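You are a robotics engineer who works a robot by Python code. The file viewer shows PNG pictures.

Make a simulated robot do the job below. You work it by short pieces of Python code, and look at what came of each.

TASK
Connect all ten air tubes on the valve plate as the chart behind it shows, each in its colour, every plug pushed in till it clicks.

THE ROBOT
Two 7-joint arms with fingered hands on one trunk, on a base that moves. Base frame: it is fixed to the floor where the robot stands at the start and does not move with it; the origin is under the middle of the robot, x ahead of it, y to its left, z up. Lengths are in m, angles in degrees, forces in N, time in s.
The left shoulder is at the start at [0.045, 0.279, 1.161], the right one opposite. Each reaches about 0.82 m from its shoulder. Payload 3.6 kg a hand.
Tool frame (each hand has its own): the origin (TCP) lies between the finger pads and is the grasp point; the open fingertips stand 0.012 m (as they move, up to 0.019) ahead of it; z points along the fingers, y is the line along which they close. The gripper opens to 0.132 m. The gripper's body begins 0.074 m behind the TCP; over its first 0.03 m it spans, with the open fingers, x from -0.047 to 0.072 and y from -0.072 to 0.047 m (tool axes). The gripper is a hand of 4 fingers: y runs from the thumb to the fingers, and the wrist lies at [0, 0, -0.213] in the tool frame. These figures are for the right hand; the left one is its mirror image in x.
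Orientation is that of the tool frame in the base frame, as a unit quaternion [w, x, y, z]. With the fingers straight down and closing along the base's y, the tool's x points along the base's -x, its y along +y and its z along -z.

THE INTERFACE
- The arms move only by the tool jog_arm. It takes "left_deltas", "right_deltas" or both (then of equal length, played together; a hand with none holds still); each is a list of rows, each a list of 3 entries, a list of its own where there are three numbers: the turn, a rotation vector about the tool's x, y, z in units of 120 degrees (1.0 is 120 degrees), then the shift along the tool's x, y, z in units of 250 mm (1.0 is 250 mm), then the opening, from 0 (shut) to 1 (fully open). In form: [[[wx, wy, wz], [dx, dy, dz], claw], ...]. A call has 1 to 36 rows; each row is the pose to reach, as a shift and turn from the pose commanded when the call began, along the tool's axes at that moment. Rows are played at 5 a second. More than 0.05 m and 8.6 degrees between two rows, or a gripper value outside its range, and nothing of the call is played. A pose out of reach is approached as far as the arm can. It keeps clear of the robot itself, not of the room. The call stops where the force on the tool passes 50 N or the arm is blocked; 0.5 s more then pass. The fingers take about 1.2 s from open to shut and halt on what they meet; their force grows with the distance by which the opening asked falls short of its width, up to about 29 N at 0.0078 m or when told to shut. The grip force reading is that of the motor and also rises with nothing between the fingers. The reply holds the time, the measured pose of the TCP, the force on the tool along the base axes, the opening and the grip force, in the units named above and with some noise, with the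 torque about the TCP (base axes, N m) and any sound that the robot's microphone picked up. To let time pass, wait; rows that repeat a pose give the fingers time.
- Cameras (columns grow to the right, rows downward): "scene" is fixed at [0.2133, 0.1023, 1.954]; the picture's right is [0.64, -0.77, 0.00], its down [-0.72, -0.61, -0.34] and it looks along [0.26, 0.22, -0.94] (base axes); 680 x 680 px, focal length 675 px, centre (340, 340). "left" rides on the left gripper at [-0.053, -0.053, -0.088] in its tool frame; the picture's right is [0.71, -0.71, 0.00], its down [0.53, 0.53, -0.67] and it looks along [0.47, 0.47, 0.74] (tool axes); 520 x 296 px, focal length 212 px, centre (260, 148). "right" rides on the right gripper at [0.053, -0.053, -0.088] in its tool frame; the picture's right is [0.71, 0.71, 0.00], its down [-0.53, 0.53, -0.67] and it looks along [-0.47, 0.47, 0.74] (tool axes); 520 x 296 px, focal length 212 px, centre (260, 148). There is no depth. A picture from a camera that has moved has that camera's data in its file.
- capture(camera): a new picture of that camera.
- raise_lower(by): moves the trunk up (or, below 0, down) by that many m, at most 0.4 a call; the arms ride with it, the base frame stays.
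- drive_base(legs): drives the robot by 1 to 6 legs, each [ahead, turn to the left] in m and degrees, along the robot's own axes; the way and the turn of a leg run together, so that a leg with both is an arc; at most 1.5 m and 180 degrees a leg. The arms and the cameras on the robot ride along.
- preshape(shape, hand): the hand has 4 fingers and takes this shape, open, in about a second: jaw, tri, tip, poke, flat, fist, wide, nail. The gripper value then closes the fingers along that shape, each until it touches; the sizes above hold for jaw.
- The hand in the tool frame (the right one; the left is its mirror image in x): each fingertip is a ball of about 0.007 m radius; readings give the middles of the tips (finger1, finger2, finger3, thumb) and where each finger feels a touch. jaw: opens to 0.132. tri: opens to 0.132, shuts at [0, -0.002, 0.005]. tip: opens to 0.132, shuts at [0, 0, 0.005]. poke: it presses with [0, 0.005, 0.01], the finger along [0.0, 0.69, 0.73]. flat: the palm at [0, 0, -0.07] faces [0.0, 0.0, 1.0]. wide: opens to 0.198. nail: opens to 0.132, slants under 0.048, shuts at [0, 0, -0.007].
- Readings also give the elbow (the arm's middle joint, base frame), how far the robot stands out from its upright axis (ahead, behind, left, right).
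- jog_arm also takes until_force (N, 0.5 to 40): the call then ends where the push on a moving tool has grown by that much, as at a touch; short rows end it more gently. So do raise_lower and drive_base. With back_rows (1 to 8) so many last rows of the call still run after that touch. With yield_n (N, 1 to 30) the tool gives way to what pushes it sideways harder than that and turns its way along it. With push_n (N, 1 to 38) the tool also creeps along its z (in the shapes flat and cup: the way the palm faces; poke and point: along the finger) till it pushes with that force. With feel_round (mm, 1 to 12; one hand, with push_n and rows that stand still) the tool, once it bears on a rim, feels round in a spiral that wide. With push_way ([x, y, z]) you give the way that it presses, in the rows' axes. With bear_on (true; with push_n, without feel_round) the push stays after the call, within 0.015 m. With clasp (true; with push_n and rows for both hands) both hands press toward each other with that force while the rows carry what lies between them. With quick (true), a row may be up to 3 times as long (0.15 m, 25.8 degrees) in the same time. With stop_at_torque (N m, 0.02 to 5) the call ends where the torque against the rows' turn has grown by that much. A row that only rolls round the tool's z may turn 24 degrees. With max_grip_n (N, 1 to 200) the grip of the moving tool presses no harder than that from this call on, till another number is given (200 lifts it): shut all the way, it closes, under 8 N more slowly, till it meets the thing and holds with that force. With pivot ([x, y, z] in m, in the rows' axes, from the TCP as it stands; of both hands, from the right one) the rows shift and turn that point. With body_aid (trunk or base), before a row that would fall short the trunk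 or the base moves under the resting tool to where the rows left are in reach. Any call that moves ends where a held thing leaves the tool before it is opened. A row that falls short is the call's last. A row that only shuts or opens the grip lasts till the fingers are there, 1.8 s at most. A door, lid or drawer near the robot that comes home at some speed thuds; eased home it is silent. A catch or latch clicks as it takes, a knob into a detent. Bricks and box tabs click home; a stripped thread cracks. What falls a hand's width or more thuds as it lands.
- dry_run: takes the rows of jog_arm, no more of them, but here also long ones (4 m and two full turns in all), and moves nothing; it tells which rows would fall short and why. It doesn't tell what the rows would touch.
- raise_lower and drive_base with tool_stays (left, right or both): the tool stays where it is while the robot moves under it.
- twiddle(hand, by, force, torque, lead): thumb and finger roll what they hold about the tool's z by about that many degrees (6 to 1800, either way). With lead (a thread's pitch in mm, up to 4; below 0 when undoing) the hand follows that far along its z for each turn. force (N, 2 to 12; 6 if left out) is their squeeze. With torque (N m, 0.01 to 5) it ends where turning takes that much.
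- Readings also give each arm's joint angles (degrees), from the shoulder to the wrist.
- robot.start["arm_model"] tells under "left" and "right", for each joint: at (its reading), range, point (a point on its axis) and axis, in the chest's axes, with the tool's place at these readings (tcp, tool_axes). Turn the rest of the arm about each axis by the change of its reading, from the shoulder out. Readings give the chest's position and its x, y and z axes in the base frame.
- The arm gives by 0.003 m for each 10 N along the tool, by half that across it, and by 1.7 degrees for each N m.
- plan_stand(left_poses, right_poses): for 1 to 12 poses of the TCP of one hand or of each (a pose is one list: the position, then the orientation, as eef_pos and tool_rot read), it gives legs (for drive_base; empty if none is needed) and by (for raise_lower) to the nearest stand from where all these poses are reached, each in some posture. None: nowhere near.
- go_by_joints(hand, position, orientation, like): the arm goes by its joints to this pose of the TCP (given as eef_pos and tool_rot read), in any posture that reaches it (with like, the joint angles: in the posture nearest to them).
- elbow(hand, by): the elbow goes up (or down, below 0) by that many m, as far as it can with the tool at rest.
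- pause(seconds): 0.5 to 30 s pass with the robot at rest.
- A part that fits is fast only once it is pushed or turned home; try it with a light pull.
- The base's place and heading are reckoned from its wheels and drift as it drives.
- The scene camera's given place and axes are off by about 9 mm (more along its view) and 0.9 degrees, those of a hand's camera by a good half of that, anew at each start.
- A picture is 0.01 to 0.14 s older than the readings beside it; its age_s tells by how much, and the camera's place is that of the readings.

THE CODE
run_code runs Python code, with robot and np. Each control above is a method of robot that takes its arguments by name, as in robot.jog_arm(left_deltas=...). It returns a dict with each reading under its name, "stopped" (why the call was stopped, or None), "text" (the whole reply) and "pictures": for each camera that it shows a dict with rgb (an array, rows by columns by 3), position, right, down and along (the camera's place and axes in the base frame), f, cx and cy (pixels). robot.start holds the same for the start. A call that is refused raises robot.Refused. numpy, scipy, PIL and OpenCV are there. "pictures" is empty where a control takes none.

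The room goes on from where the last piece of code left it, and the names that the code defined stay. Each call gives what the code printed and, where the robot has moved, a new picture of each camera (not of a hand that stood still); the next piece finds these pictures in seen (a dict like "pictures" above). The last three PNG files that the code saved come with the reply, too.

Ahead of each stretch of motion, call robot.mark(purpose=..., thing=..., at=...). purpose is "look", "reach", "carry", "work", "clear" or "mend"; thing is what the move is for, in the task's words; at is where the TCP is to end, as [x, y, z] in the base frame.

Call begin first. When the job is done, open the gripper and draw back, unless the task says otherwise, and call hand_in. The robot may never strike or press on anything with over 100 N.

Request:
begin()

```text
The code runs in /workdir/runs/start0.
time_s: 0.0
left_eef_pos: [0.3428, 0.4856, 1.1759]
left_tool_rot: [0.0, -0.001, 1.0, 0.0]
left_wrist_force: [0.7, -0.5, 0.0]
left_torque: [0.02, 0.01, -0.02]
left_width: 0.1321
left_gripper_force: 0.1
left_shape: jaw
left_fingertips: [[-0.0729, 0.0005, 0.0045], [-0.0001, 0.072, 0.0048], [0.0732, -0.0004, 0.0055], [-0.0002, -0.0732, 0.0055]]
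left_joint angles: [69.6, 102.0, -36.3, 101.0, -67.3, 115.3, -64.2]
left_elbow: [0.0993, 0.575, 1.2591]
right_eef_pos: [0.3519, 0.0476, 1.1699]
right_tool_rot: [0.0, 0.0, 1.0, 0.0]
right_wrist_force: [0.6, -0.1, -0.7]
right_torque: [0.0, 0.03, -0.01]
right_width: 0.1317
right_gripper_force: 0.1
right_shape: jaw
right_fingertips: [[0.0721, -0.0001, 0.0048], [-0.0001, 0.0724, 0.0046], [-0.0722, -0.0001, 0.0041], [-0.0002, -0.0734, 0.0047]]
right_joint angles: [106.5, 15.1, -47.7, 81.9, 101.1, -115.2, 4.3]
right_elbow: [0.3398, -0.2145, 1.2565]
trunk travel left (down, up): [-0.425, 0.251]
robot x, y, heading: [0.0003, -0.0021, 0.1]
stands out: [0.432, 0.25, 0.64, 0.347]
chest position: [0.0067, 0.0003, 1.1479]
chest axes: [[0.9996, 0.0, -0.0294], [0.0, 1.0, -0.0001], [0.0294, 0.0001, 0.9996]]
at 0 s; pictures: scene, right, left
```

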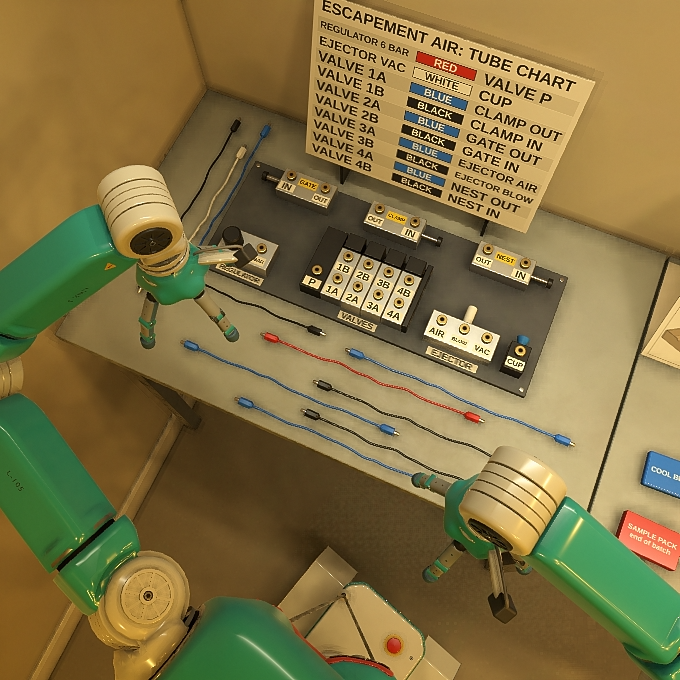

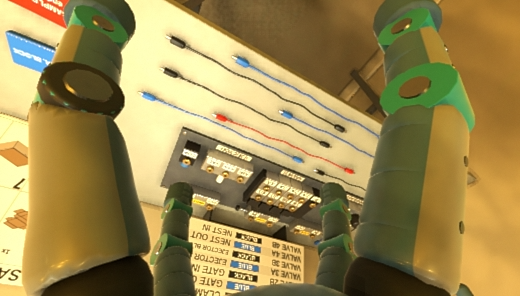

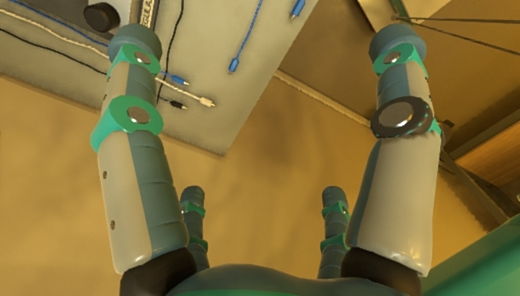

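```python
import json, cv2
from PIL import Image
s=robot.start
print([k for k in s.keys()])
print(s['arm_model'])
for c,p in s['pictures'].items():
    print(c,{k:(v if k!='rgb' else v.shape) for k,v in p.items()})
def crop(p,x0,y0,x1,y1,z,name):
    im=Image.fromarray(np.asarray(p['rgb'] if isinstance(p,dict) else p).astype(np.uint8)).crop((x0,y0,x1,y1)).resize((int((x1-x0)*z),int((y1-y0)*z)),Image.BICUBIC)
    im.save(name)
sc=s['pictures']['scene']
crop(sc,290,0,620,240,4,'a.png')
crop(sc,200,150,590,410,4,'b.png')
crop(sc,150,270,600,500,3.4,'c.png')
```

```text
['stopped', 'text', 'time_s', 'left_eef_pos', 'left_tool_rot', 'left_wrist_force', 'left_torque', 'left_width', 'left_gripper_force', 'left_shape', 'left_fingertips', 'left_joint angles', 'left_elbow', 'right_eef_pos', 'right_tool_rot', 'right_wrist_force', 'right_torque', 'right_width', 'right_gripper_force', 'right_shape', 'right_fingertips', 'right_joint angles', 'right_elbow', 'trunk travel left (down, up)', 'robot x, y, heading', 'stands out', 'chest position', 'chest axes', 'pictures', 'arm_model']
{'left': {'at': [69.57, 101.96, -36.26, 100.98, -67.3, 115.26, -64.23], 'range': [[-66.0, 170.0], [-23.0, 147.0], [-147.0, 147.0], [2.0, 144.0], [-164.0, 164.0], [-115.0, 115.0], [-172.0, 172.0]], 'point': [[0.0191, 0.2145, 0.0015], [0.0379, 0.2787, 0.014], [0.0459, 0.3686, 0.0387], [0.0888, 0.5722, 0.1113], [0.1697, 0.5623, 0.1632], [0.3267, 0.4853, 0.2514], [0.3283, 0.4853, 0.1965]], 'axis': [[0.0002, -0.9553, -0.2956], [0.3484, -0.277, 0.8955], [-0.0852, -0.9607, -0.264], [0.5467, 0.1765, -0.8185], [-0.8015, 0.3931, -0.4506], [0.4344, 0.9006, 0.0129], [-0.0295, -0.0001, 0.9996]], 'slides': [False, False, False, False, False, False, False], 'tcp': [0.333, 0.4853, 0.0386], 'tool_axes': [[-0.9996, -0.0001, -0.0295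], [-0.0001, 1.0, 0.0001], [0.0295, 0.0001, -0.9996]]}, 'right': {'at': [106.49, 15.1, -47.7, 81.88, 101.1, -115.2, 4.26], 'range': [[-66.0, 170.0], [-23.0, 147.0], [-147.0, 147.0], [2.0, 144.0], [-164.0, 164.0], [-115.0, 115.0], [-172.0, 172.0]], 'point': [[0.0191, -0.2147, 0.0015], [0.0383, -0.2751, 0.0261], [0.128, -0.264, 0.0506], [0.3309, -0.212, 0.1189], [0.3521, -0.1291, 0.1639], [0.3365, 0.0476, 0.2469], [0.3381, 0.0476, 0.1919]], 'axis': [[-0.0002, -0.9554, 0.2955], [0.2845, -0.2833, -0.9159], [0.958, 0.1186, 0.2609], [-0.187, -0.431, 0.8828], [-0.0797, 0.9023, 0.4237], [0.9968, 0.0743, 0.0293], [0.0294, 0.0, -0.9996]], 'slides': [False, False, False, False, False, False, False], 'tcp': [0.3428, 0.0476, 0.0341], 'tool_axes': [[-0.9996, 0.0, -0.0294], [0.0, 1.0, 0.0], [0.0294, 0.0, -0.9996]]}}
scene {'position': array([0.2133, 0.1023, 1.954 ]), 'right': array([ 0.6438, -0.7652,  0.    ]), 'down': array([-0.7197, -0.6056, -0.3397]), 'along': array([ 0.2599,  0.2187, -0.9405]), 'f': 675.3, 'cx': 340.0, 'cy': 340.0, 'age_s': 0.017, 'rgb': (680, 680, 3)}
right {'position': array([ 0.298 , -0.0047,  1.2571]), 'right': array([-0.7068,  0.7074, -0.0016]), 'down': array([0.5266, 0.5275, 0.6667]), 'along': array([ 0.4725,  0.4704, -0.7453]), 'f': 211.5, 'cx': 260.0, 'cy': 148.0, 'age_s': 0.045, 'rgb': (296, 520, 3)}
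left {'position': array([0.3958, 0.433 , 1.2616]), 'right': array([-0.7064, -0.7078,  0.0011]), 'down': array([-0.5258,  0.5258,  0.6686]), 'along': array([-0.4739,  0.4717, -0.7436]), 'f': 211.5, 'cx': 260.0, 'cy': 148.0, 'age_s': 0.017, 'rgb': (296, 520, 3)}
at 0 s; pictures: a.png, b.png, c.png
```

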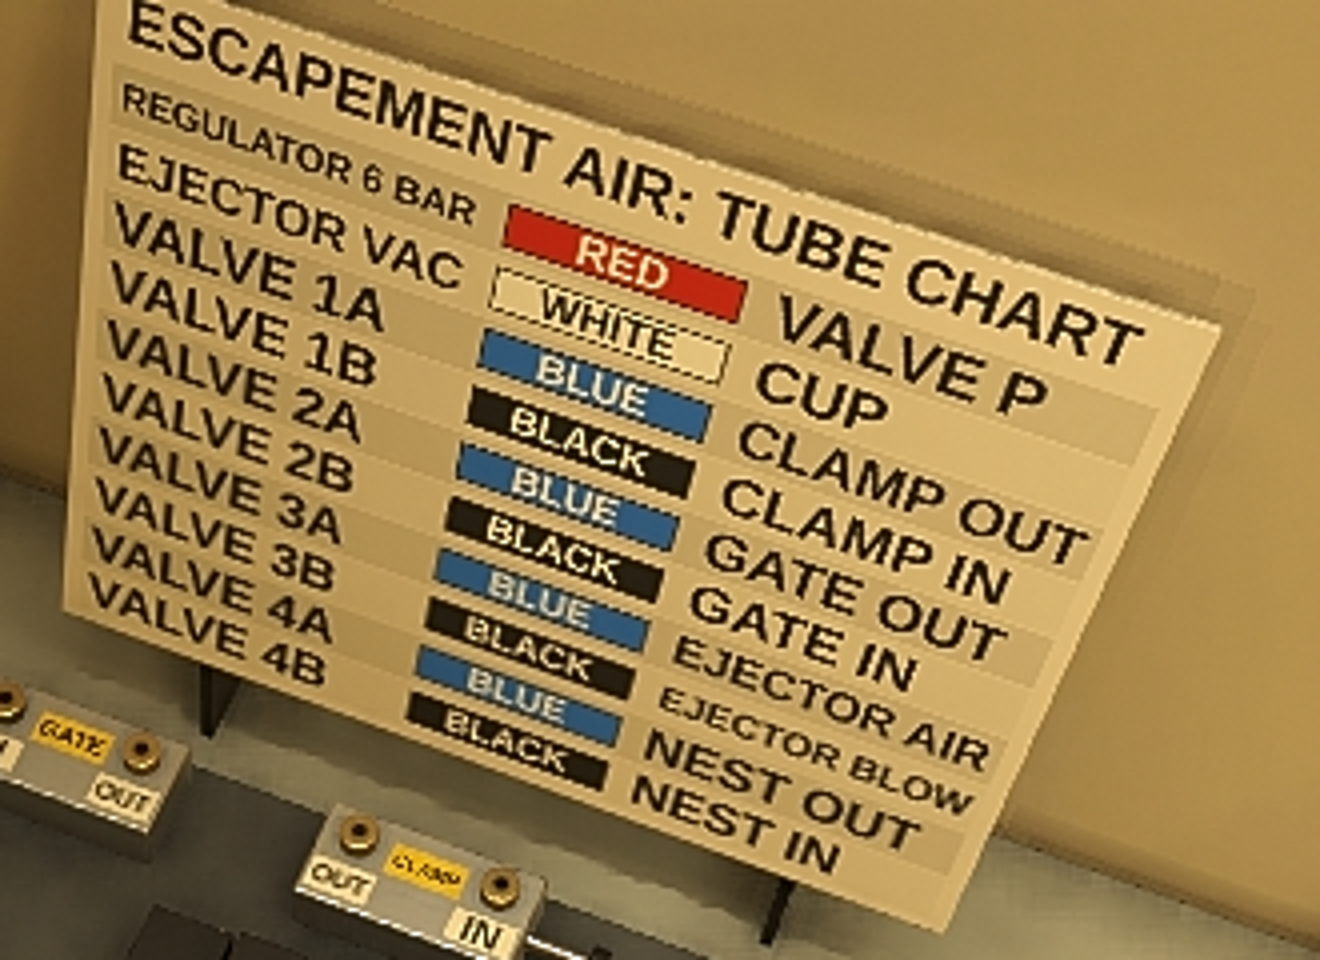

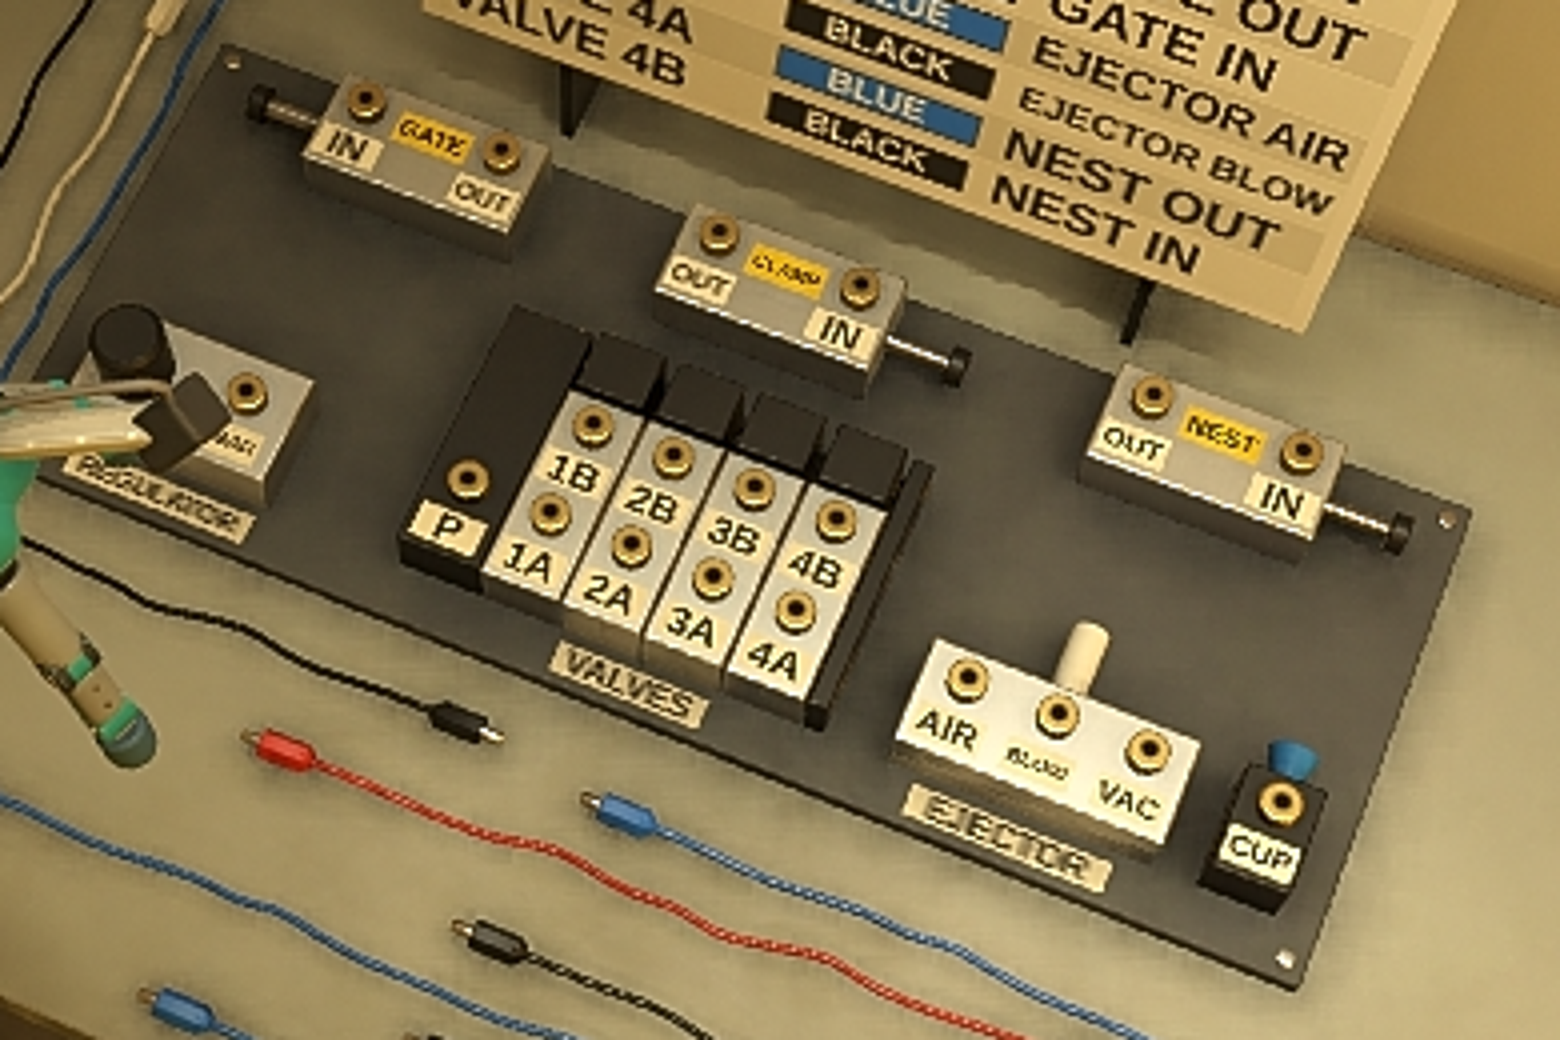

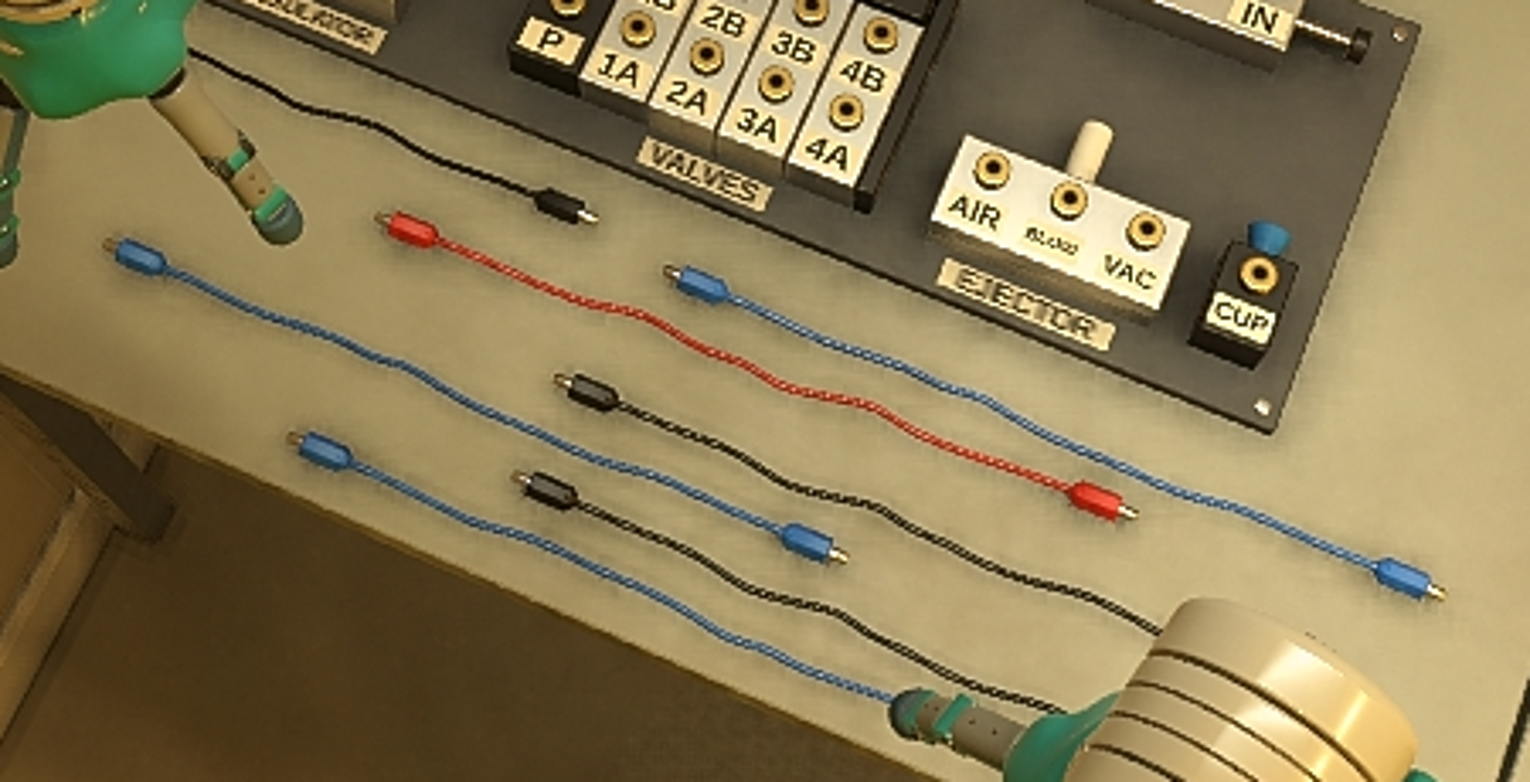

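```python
crop(s['pictures']['right'],130,10,400,260,5.5,'a.png')
crop(s['pictures']['left'],0,0,340,170,4.5,'b.png')
crop(sc,40,80,330,380,4.5,'c.png')
```

```text
at 0 s; pictures: a.png, b.png, c.png
```

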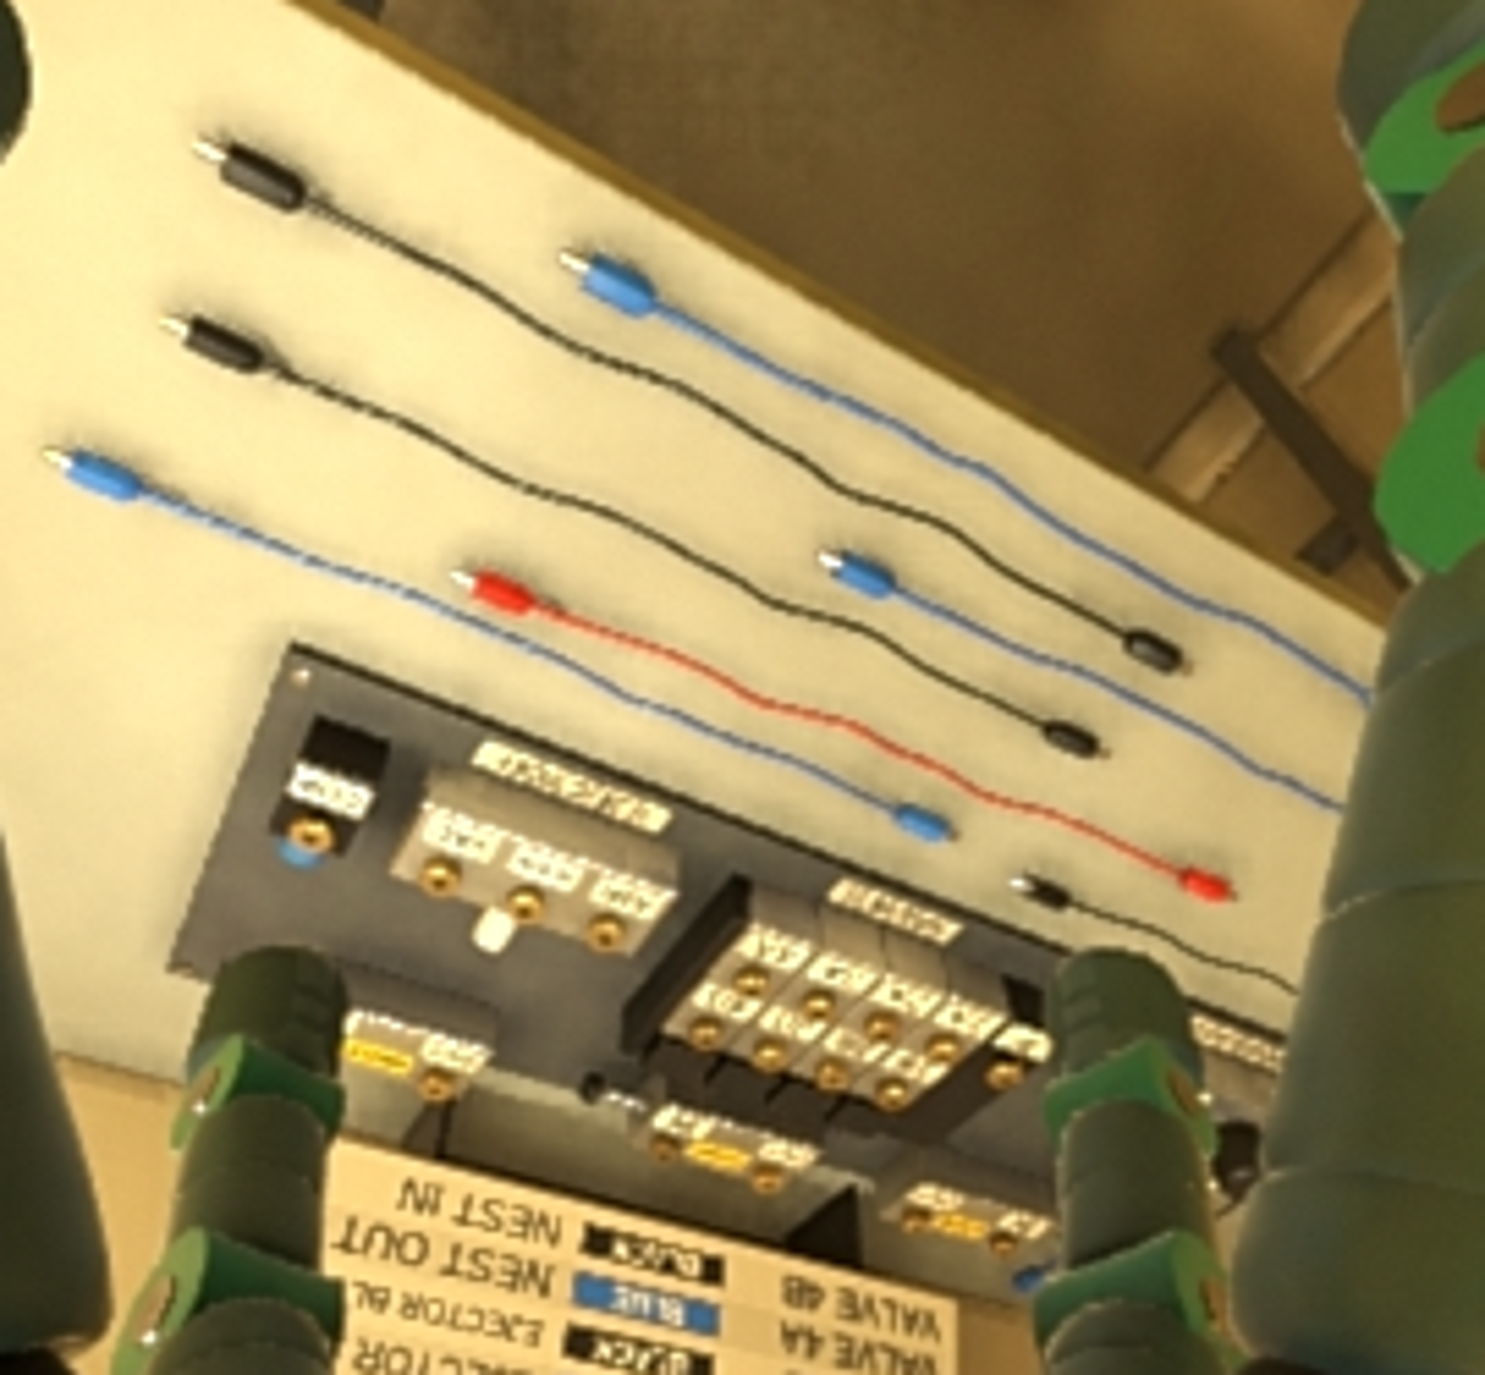

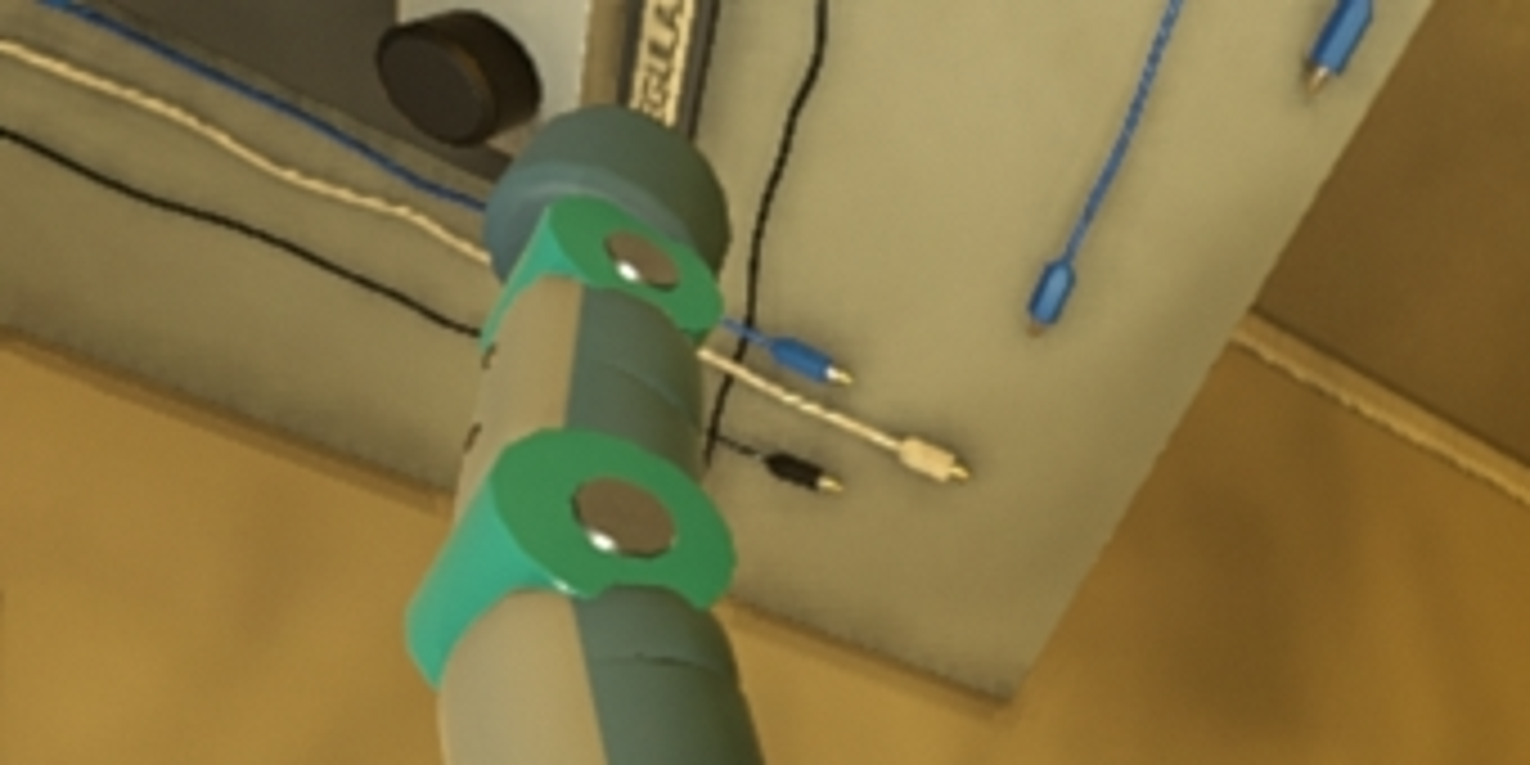

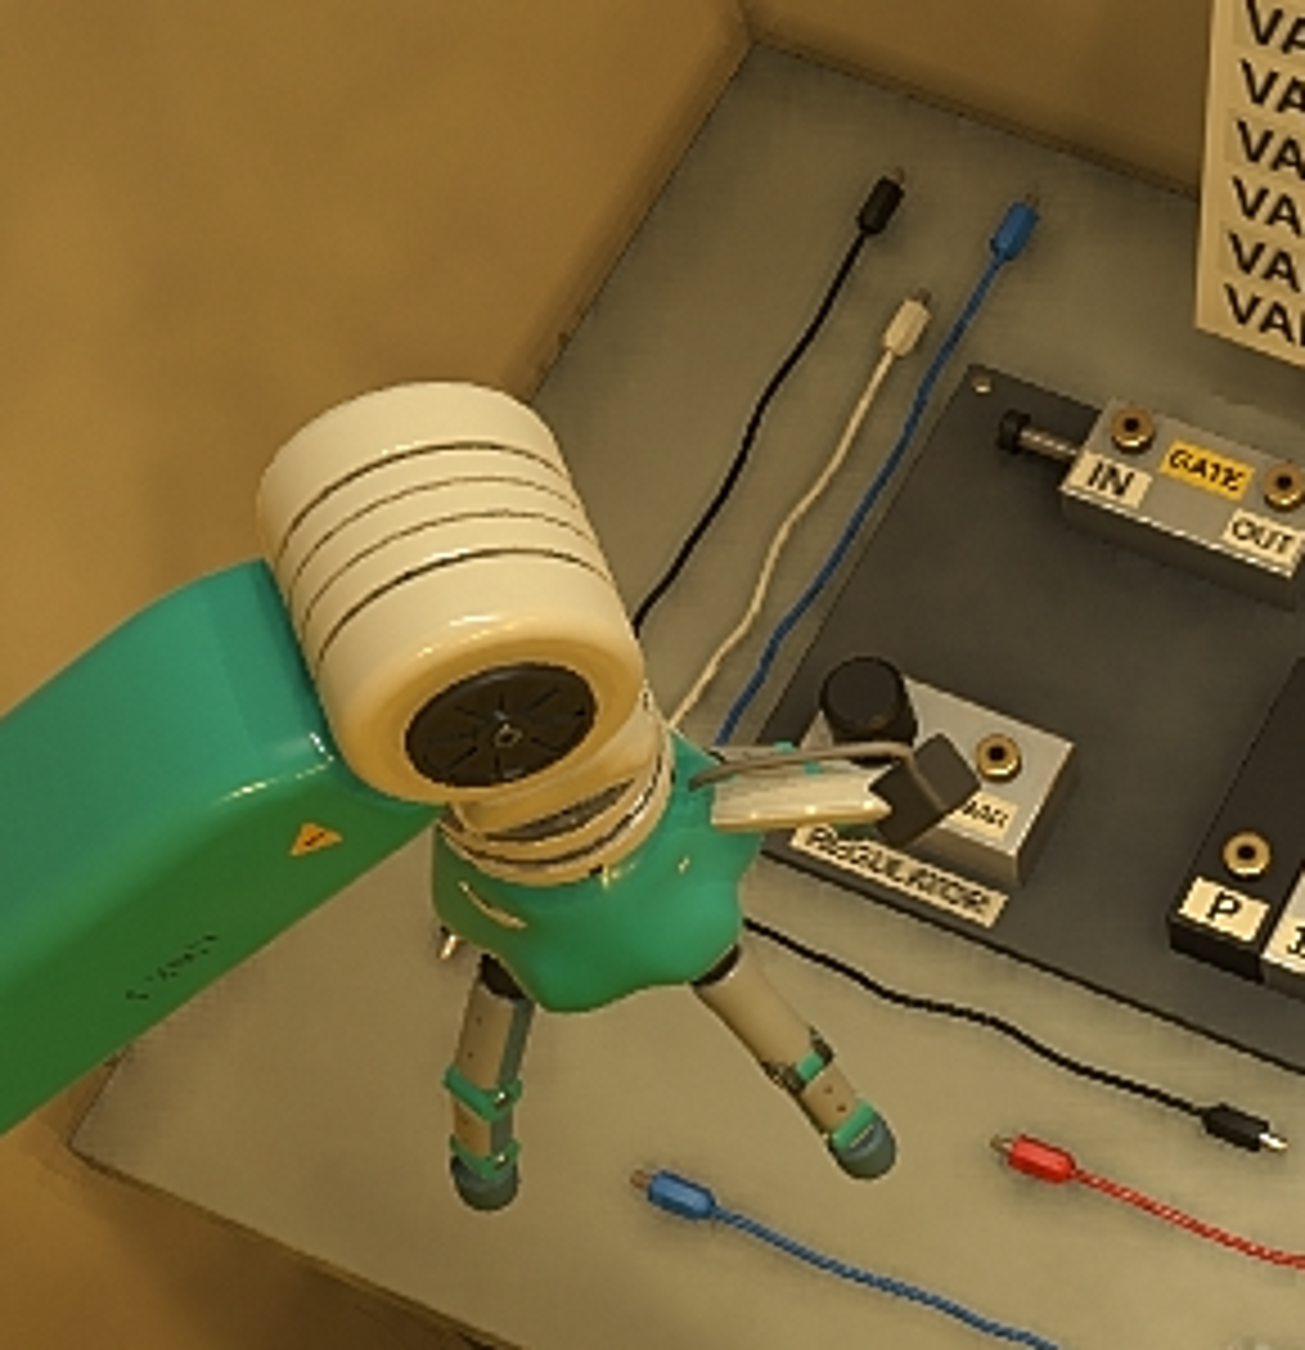

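```python
np.set_printoptions(precision=4,suppress=True,linewidth=160)
def ray(p,u,v):
    d=np.array(p['along'])+np.array(p['right'])*(u-p['cx'])/p['f']+np.array(p['down'])*(v-p['cy'])/p['f']
    return np.array(p['position']),d/np.linalg.norm(d)
def tri(rays):
    A=np.zeros((3,3));b=np.zeros(3)
    for o,d in rays:
        M=np.eye(3)-np.outer(d,d);A+=M;b+=M@o
    X=np.linalg.solve(A,b)
    return X,[np.linalg.norm(np.cross(X-o,d)) for o,d in rays]
def onz(p,u,v,z):
    o,d=ray(p,u,v);return o+d*(z-o[2])/d[2]
def proj(p,X):
    r=np.array(X)-p['position'];z=r@p['along']
    return np.array([p['cx']+p['f']*(r@p['right'])/z,p['cy']+p['f']*(r@p['down'])/z])
S0=dict(GI=(366,101),GO=(501,153),CO=(718,234),CI=(859,288),NO=(1152,396),NI=(1302,453),REG=(246,392),P=(468,479),B1=(592,426),B2=(673,457),B3=(754,489),B4=(836,521),A1=(550,514),A2=(631,546),A3=(713,578),A4=(795,611),AIR=(967,679),BLOW=(1057,716),VAC=(1148,751),CUP=(1281,804))
S0={k:(200+u/4,150+v/4) for k,(u,v) in S0.items()}
R0=dict(CUP=(311,835),VAC=(440,877),BLOW=(524,905),AIR=(606,933),A4=(752,982),A3=(818,1005),A2=(882,1027),A1=(944,1050),B4=(706,1031),B3=(770,1053),B2=(833,1073),B1=(895,1093),P=(1005,1073),NO=(435,1083),CI=(664,1145),CO=(767,1178),GO=(917,1219),GI=(1003,1241))
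R0={k:(130+u/5.5,10+v/5.5) for k,(u,v) in R0.items()}
rp=s['pictures']['right'];lp=s['pictures']['left']
for k in R0:
    X,e=tri([ray(sc,*S0[k]),ray(rp,*R0[k])]);print(k,X,np.round(e,4))
# plugs (body centres)
SP=dict(bl1L=(701,285),bl1R=(1405,579),redL=(412,231),redR=(1096,501),bk1L=(591,392),bk2L=(549,491),bl2R=(808,543),bk3R=(561,207),bl2L=(140,258),bl3L=(325,451))
SP={k:(150+u/3.4,270+v/3.4) for k,(u,v) in SP.items()}
RP=dict(bl1L=(922,823),bl1R=(103,477),redL=(1205,886),redR=(502,593),bk1L=(1071,738),bk2L=(1153,651),bl2R=(864,577),bk3R=(1048,893),bk1R=(224,344),bk2R=(263,177),bl3R=(617,284))
RP={k:(130+u/5.5,10+v/5.5) for k,(u,v) in RP.items()}
LP=dict(bl2L=(1052,293),bl3L=(1342,30),bl4N=(802,359),whN=(927,459),bk4N=(793,470));LP={k:(u/4.5,v/4.5) for k,(u,v) in LP.items()}
for k in SP:
    if k in RP: X,e=tri([ray(sc,*SP[k]),ray(rp,*RP[k])]);print(k,X,np.round(e,4))
    if k in LP: X,e=tri([ray(sc,*SP[k]),ray(lp,*LP[k])]);print(k,'L',X,np.round(e,4))
```

```text
CUP [0.6686 0.1144 0.9173] [0.0084 0.0084]
VAC [0.6512 0.1682 0.9186] [0.0082 0.0082]
BLOW [0.6385 0.2049 0.9202] [0.008 0.008]
AIR [0.6266 0.2423 0.9217] [0.0082 0.0082]
A4 [0.6039 0.3138 0.9232] [0.008 0.008]
A3 [0.5933 0.3484 0.9239] [0.0078 0.0078]
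A2 [0.5823 0.3831 0.9247] [0.0075 0.0075]
A1 [0.5711 0.4174 0.9268] [0.0073 0.0073]
B4 [0.6477 0.3267 0.922 ] [0.008 0.008]
B3 [0.6366 0.3613 0.9235] [0.0076 0.0076]
B2 [0.6256 0.3963 0.9242] [0.0077 0.0077]
B1 [0.6138 0.431  0.9258] [0.0079 0.0079]
P [0.5607 0.4533 0.9282] [0.0074 0.0074]
NO [0.7845 0.2619 0.9175] [0.008 0.008]
CI [0.7433 0.3885 0.9192] [0.0078 0.0078]
CO [0.7224 0.4501 0.9234] [0.0076 0.0076]
GO [0.6917 0.548  0.9243] [0.0076 0.0076]
GI [0.6745 0.6119 0.9219] [0.0075 0.0075]
bl1L [0.4981 0.3149 0.8933] [0.0071 0.0071]
bl1R [ 0.6142 -0.0261  0.8614] [0.0087 0.0087]
redL [0.4288 0.4392 0.8955] [0.0058 0.0058]
redR [0.5381 0.1075 0.8853] [0.0085 0.0085]
bk1L [0.4226 0.3192 0.8945] [0.0064 0.0064]
bk2L [0.3735 0.3015 0.8979] [0.0054 0.0054]
bl2R [0.4303 0.1941 0.9019] [0.007 0.007]
bk3R [0.4847 0.3928 0.8942] [0.007 0.007]
bl2L L [0.3355 0.5423 0.9064] [0.0148 0.0148]
bl3L L [0.3203 0.4193 0.853 ] [0.0151 0.0151]
at 0 s; pictures: none, as the robot has not moved
```

```python
from scipy.spatial.transform import Rotation as Rot
def q2R(q): return Rot.from_quat([q[1],q[2],q[3],q[0]]).as_matrix()
def R2q(R):
    q=Rot.from_matrix(R).as_quat();return [float(q[3]),float(q[0]),float(q[1]),float(q[2])]
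def tipsW(r,h): return np.array(r[h+'_eef_pos'])+np.array(r[h+'_fingertips'])@q2R(r[h+'_tool_rot']).T
def view(p,box,z,name,pts=(),lines=(),grid=0):
    x0,y0,x1,y1=box
    im=Image.fromarray(np.asarray(p['rgb']).astype(np.uint8)).crop(box).resize((int((x1-x0)*z),int((y1-y0)*z)),Image.BICUBIC)
    a=np.array(im)
    for q in pts:
        u,v=(q[0]-x0)*z,(q[1]-y0)*z
        if abs(u)>1e4 or abs(v)>1e4: continue
        cv2.drawMarker(a,(int(round(u)),int(round(v))),(255,0,255),cv2.MARKER_CROSS,9,1)
        if len(q)>2: cv2.putText(a,str(q[2]),(int(u)+6,int(v)-6),cv2.FONT_HERSHEY_SIMPLEX,0.45,(255,0,255),1)
    for L in lines:
        P=((np.array(L)-[x0,y0])*z).round().astype(np.int32); cv2.polylines(a,[P],False,(0,255,255),1)
    if name: Image.fromarray(a).save(name)
    return a
pts=[tuple(proj(sc,t))+(h[0]+str(i),) for h in('left','right') for i,t in enumerate(tipsW(s,h))]
print(pts)
view(sc,(120,220,280,370),8,'a.png',pts)
view(sc,(390,450,560,630),7,'b.png',pts)
a=view(rp,(0,0,520,296),2.8,None,[tuple(proj(rp,t))+(i,) for i,t in enumerate(tipsW(s,'right'))])
b=view(lp,(0,0,520,296),2.8,None,[tuple(proj(lp,t))+(i,) for i,t in enumerate(tipsW(s,'left'))])
Image.fromarray(np.vstack([a,b])).save('c.png')
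```

```text
[(np.float64(213.4764399760765), np.float64(253.06551931517225), 'l0'), (np.float64(134.15543853731322), np.float64(260.0484685838445), 'l1'), (np.float64(132.52581991958218), np.float64(335.04715601535577), 'l2'), (np.float64(216.2262867696162), np.float64(327.8730514211754), 'l3'), (np.float64(416.58488038900134), np.float64(568.9224936616357), 'r0'), (np.float64(405.4409901722479), np.float64(475.95982180028136), 'r1'), (np.float64(492.99539859661013), np.float64(468.5187357584309), 'r2'), (np.float64(508.7352188968751), np.float64(561.194884086083), 'r3')]
at 0 s; pictures: a.png, b.png, c.png
```

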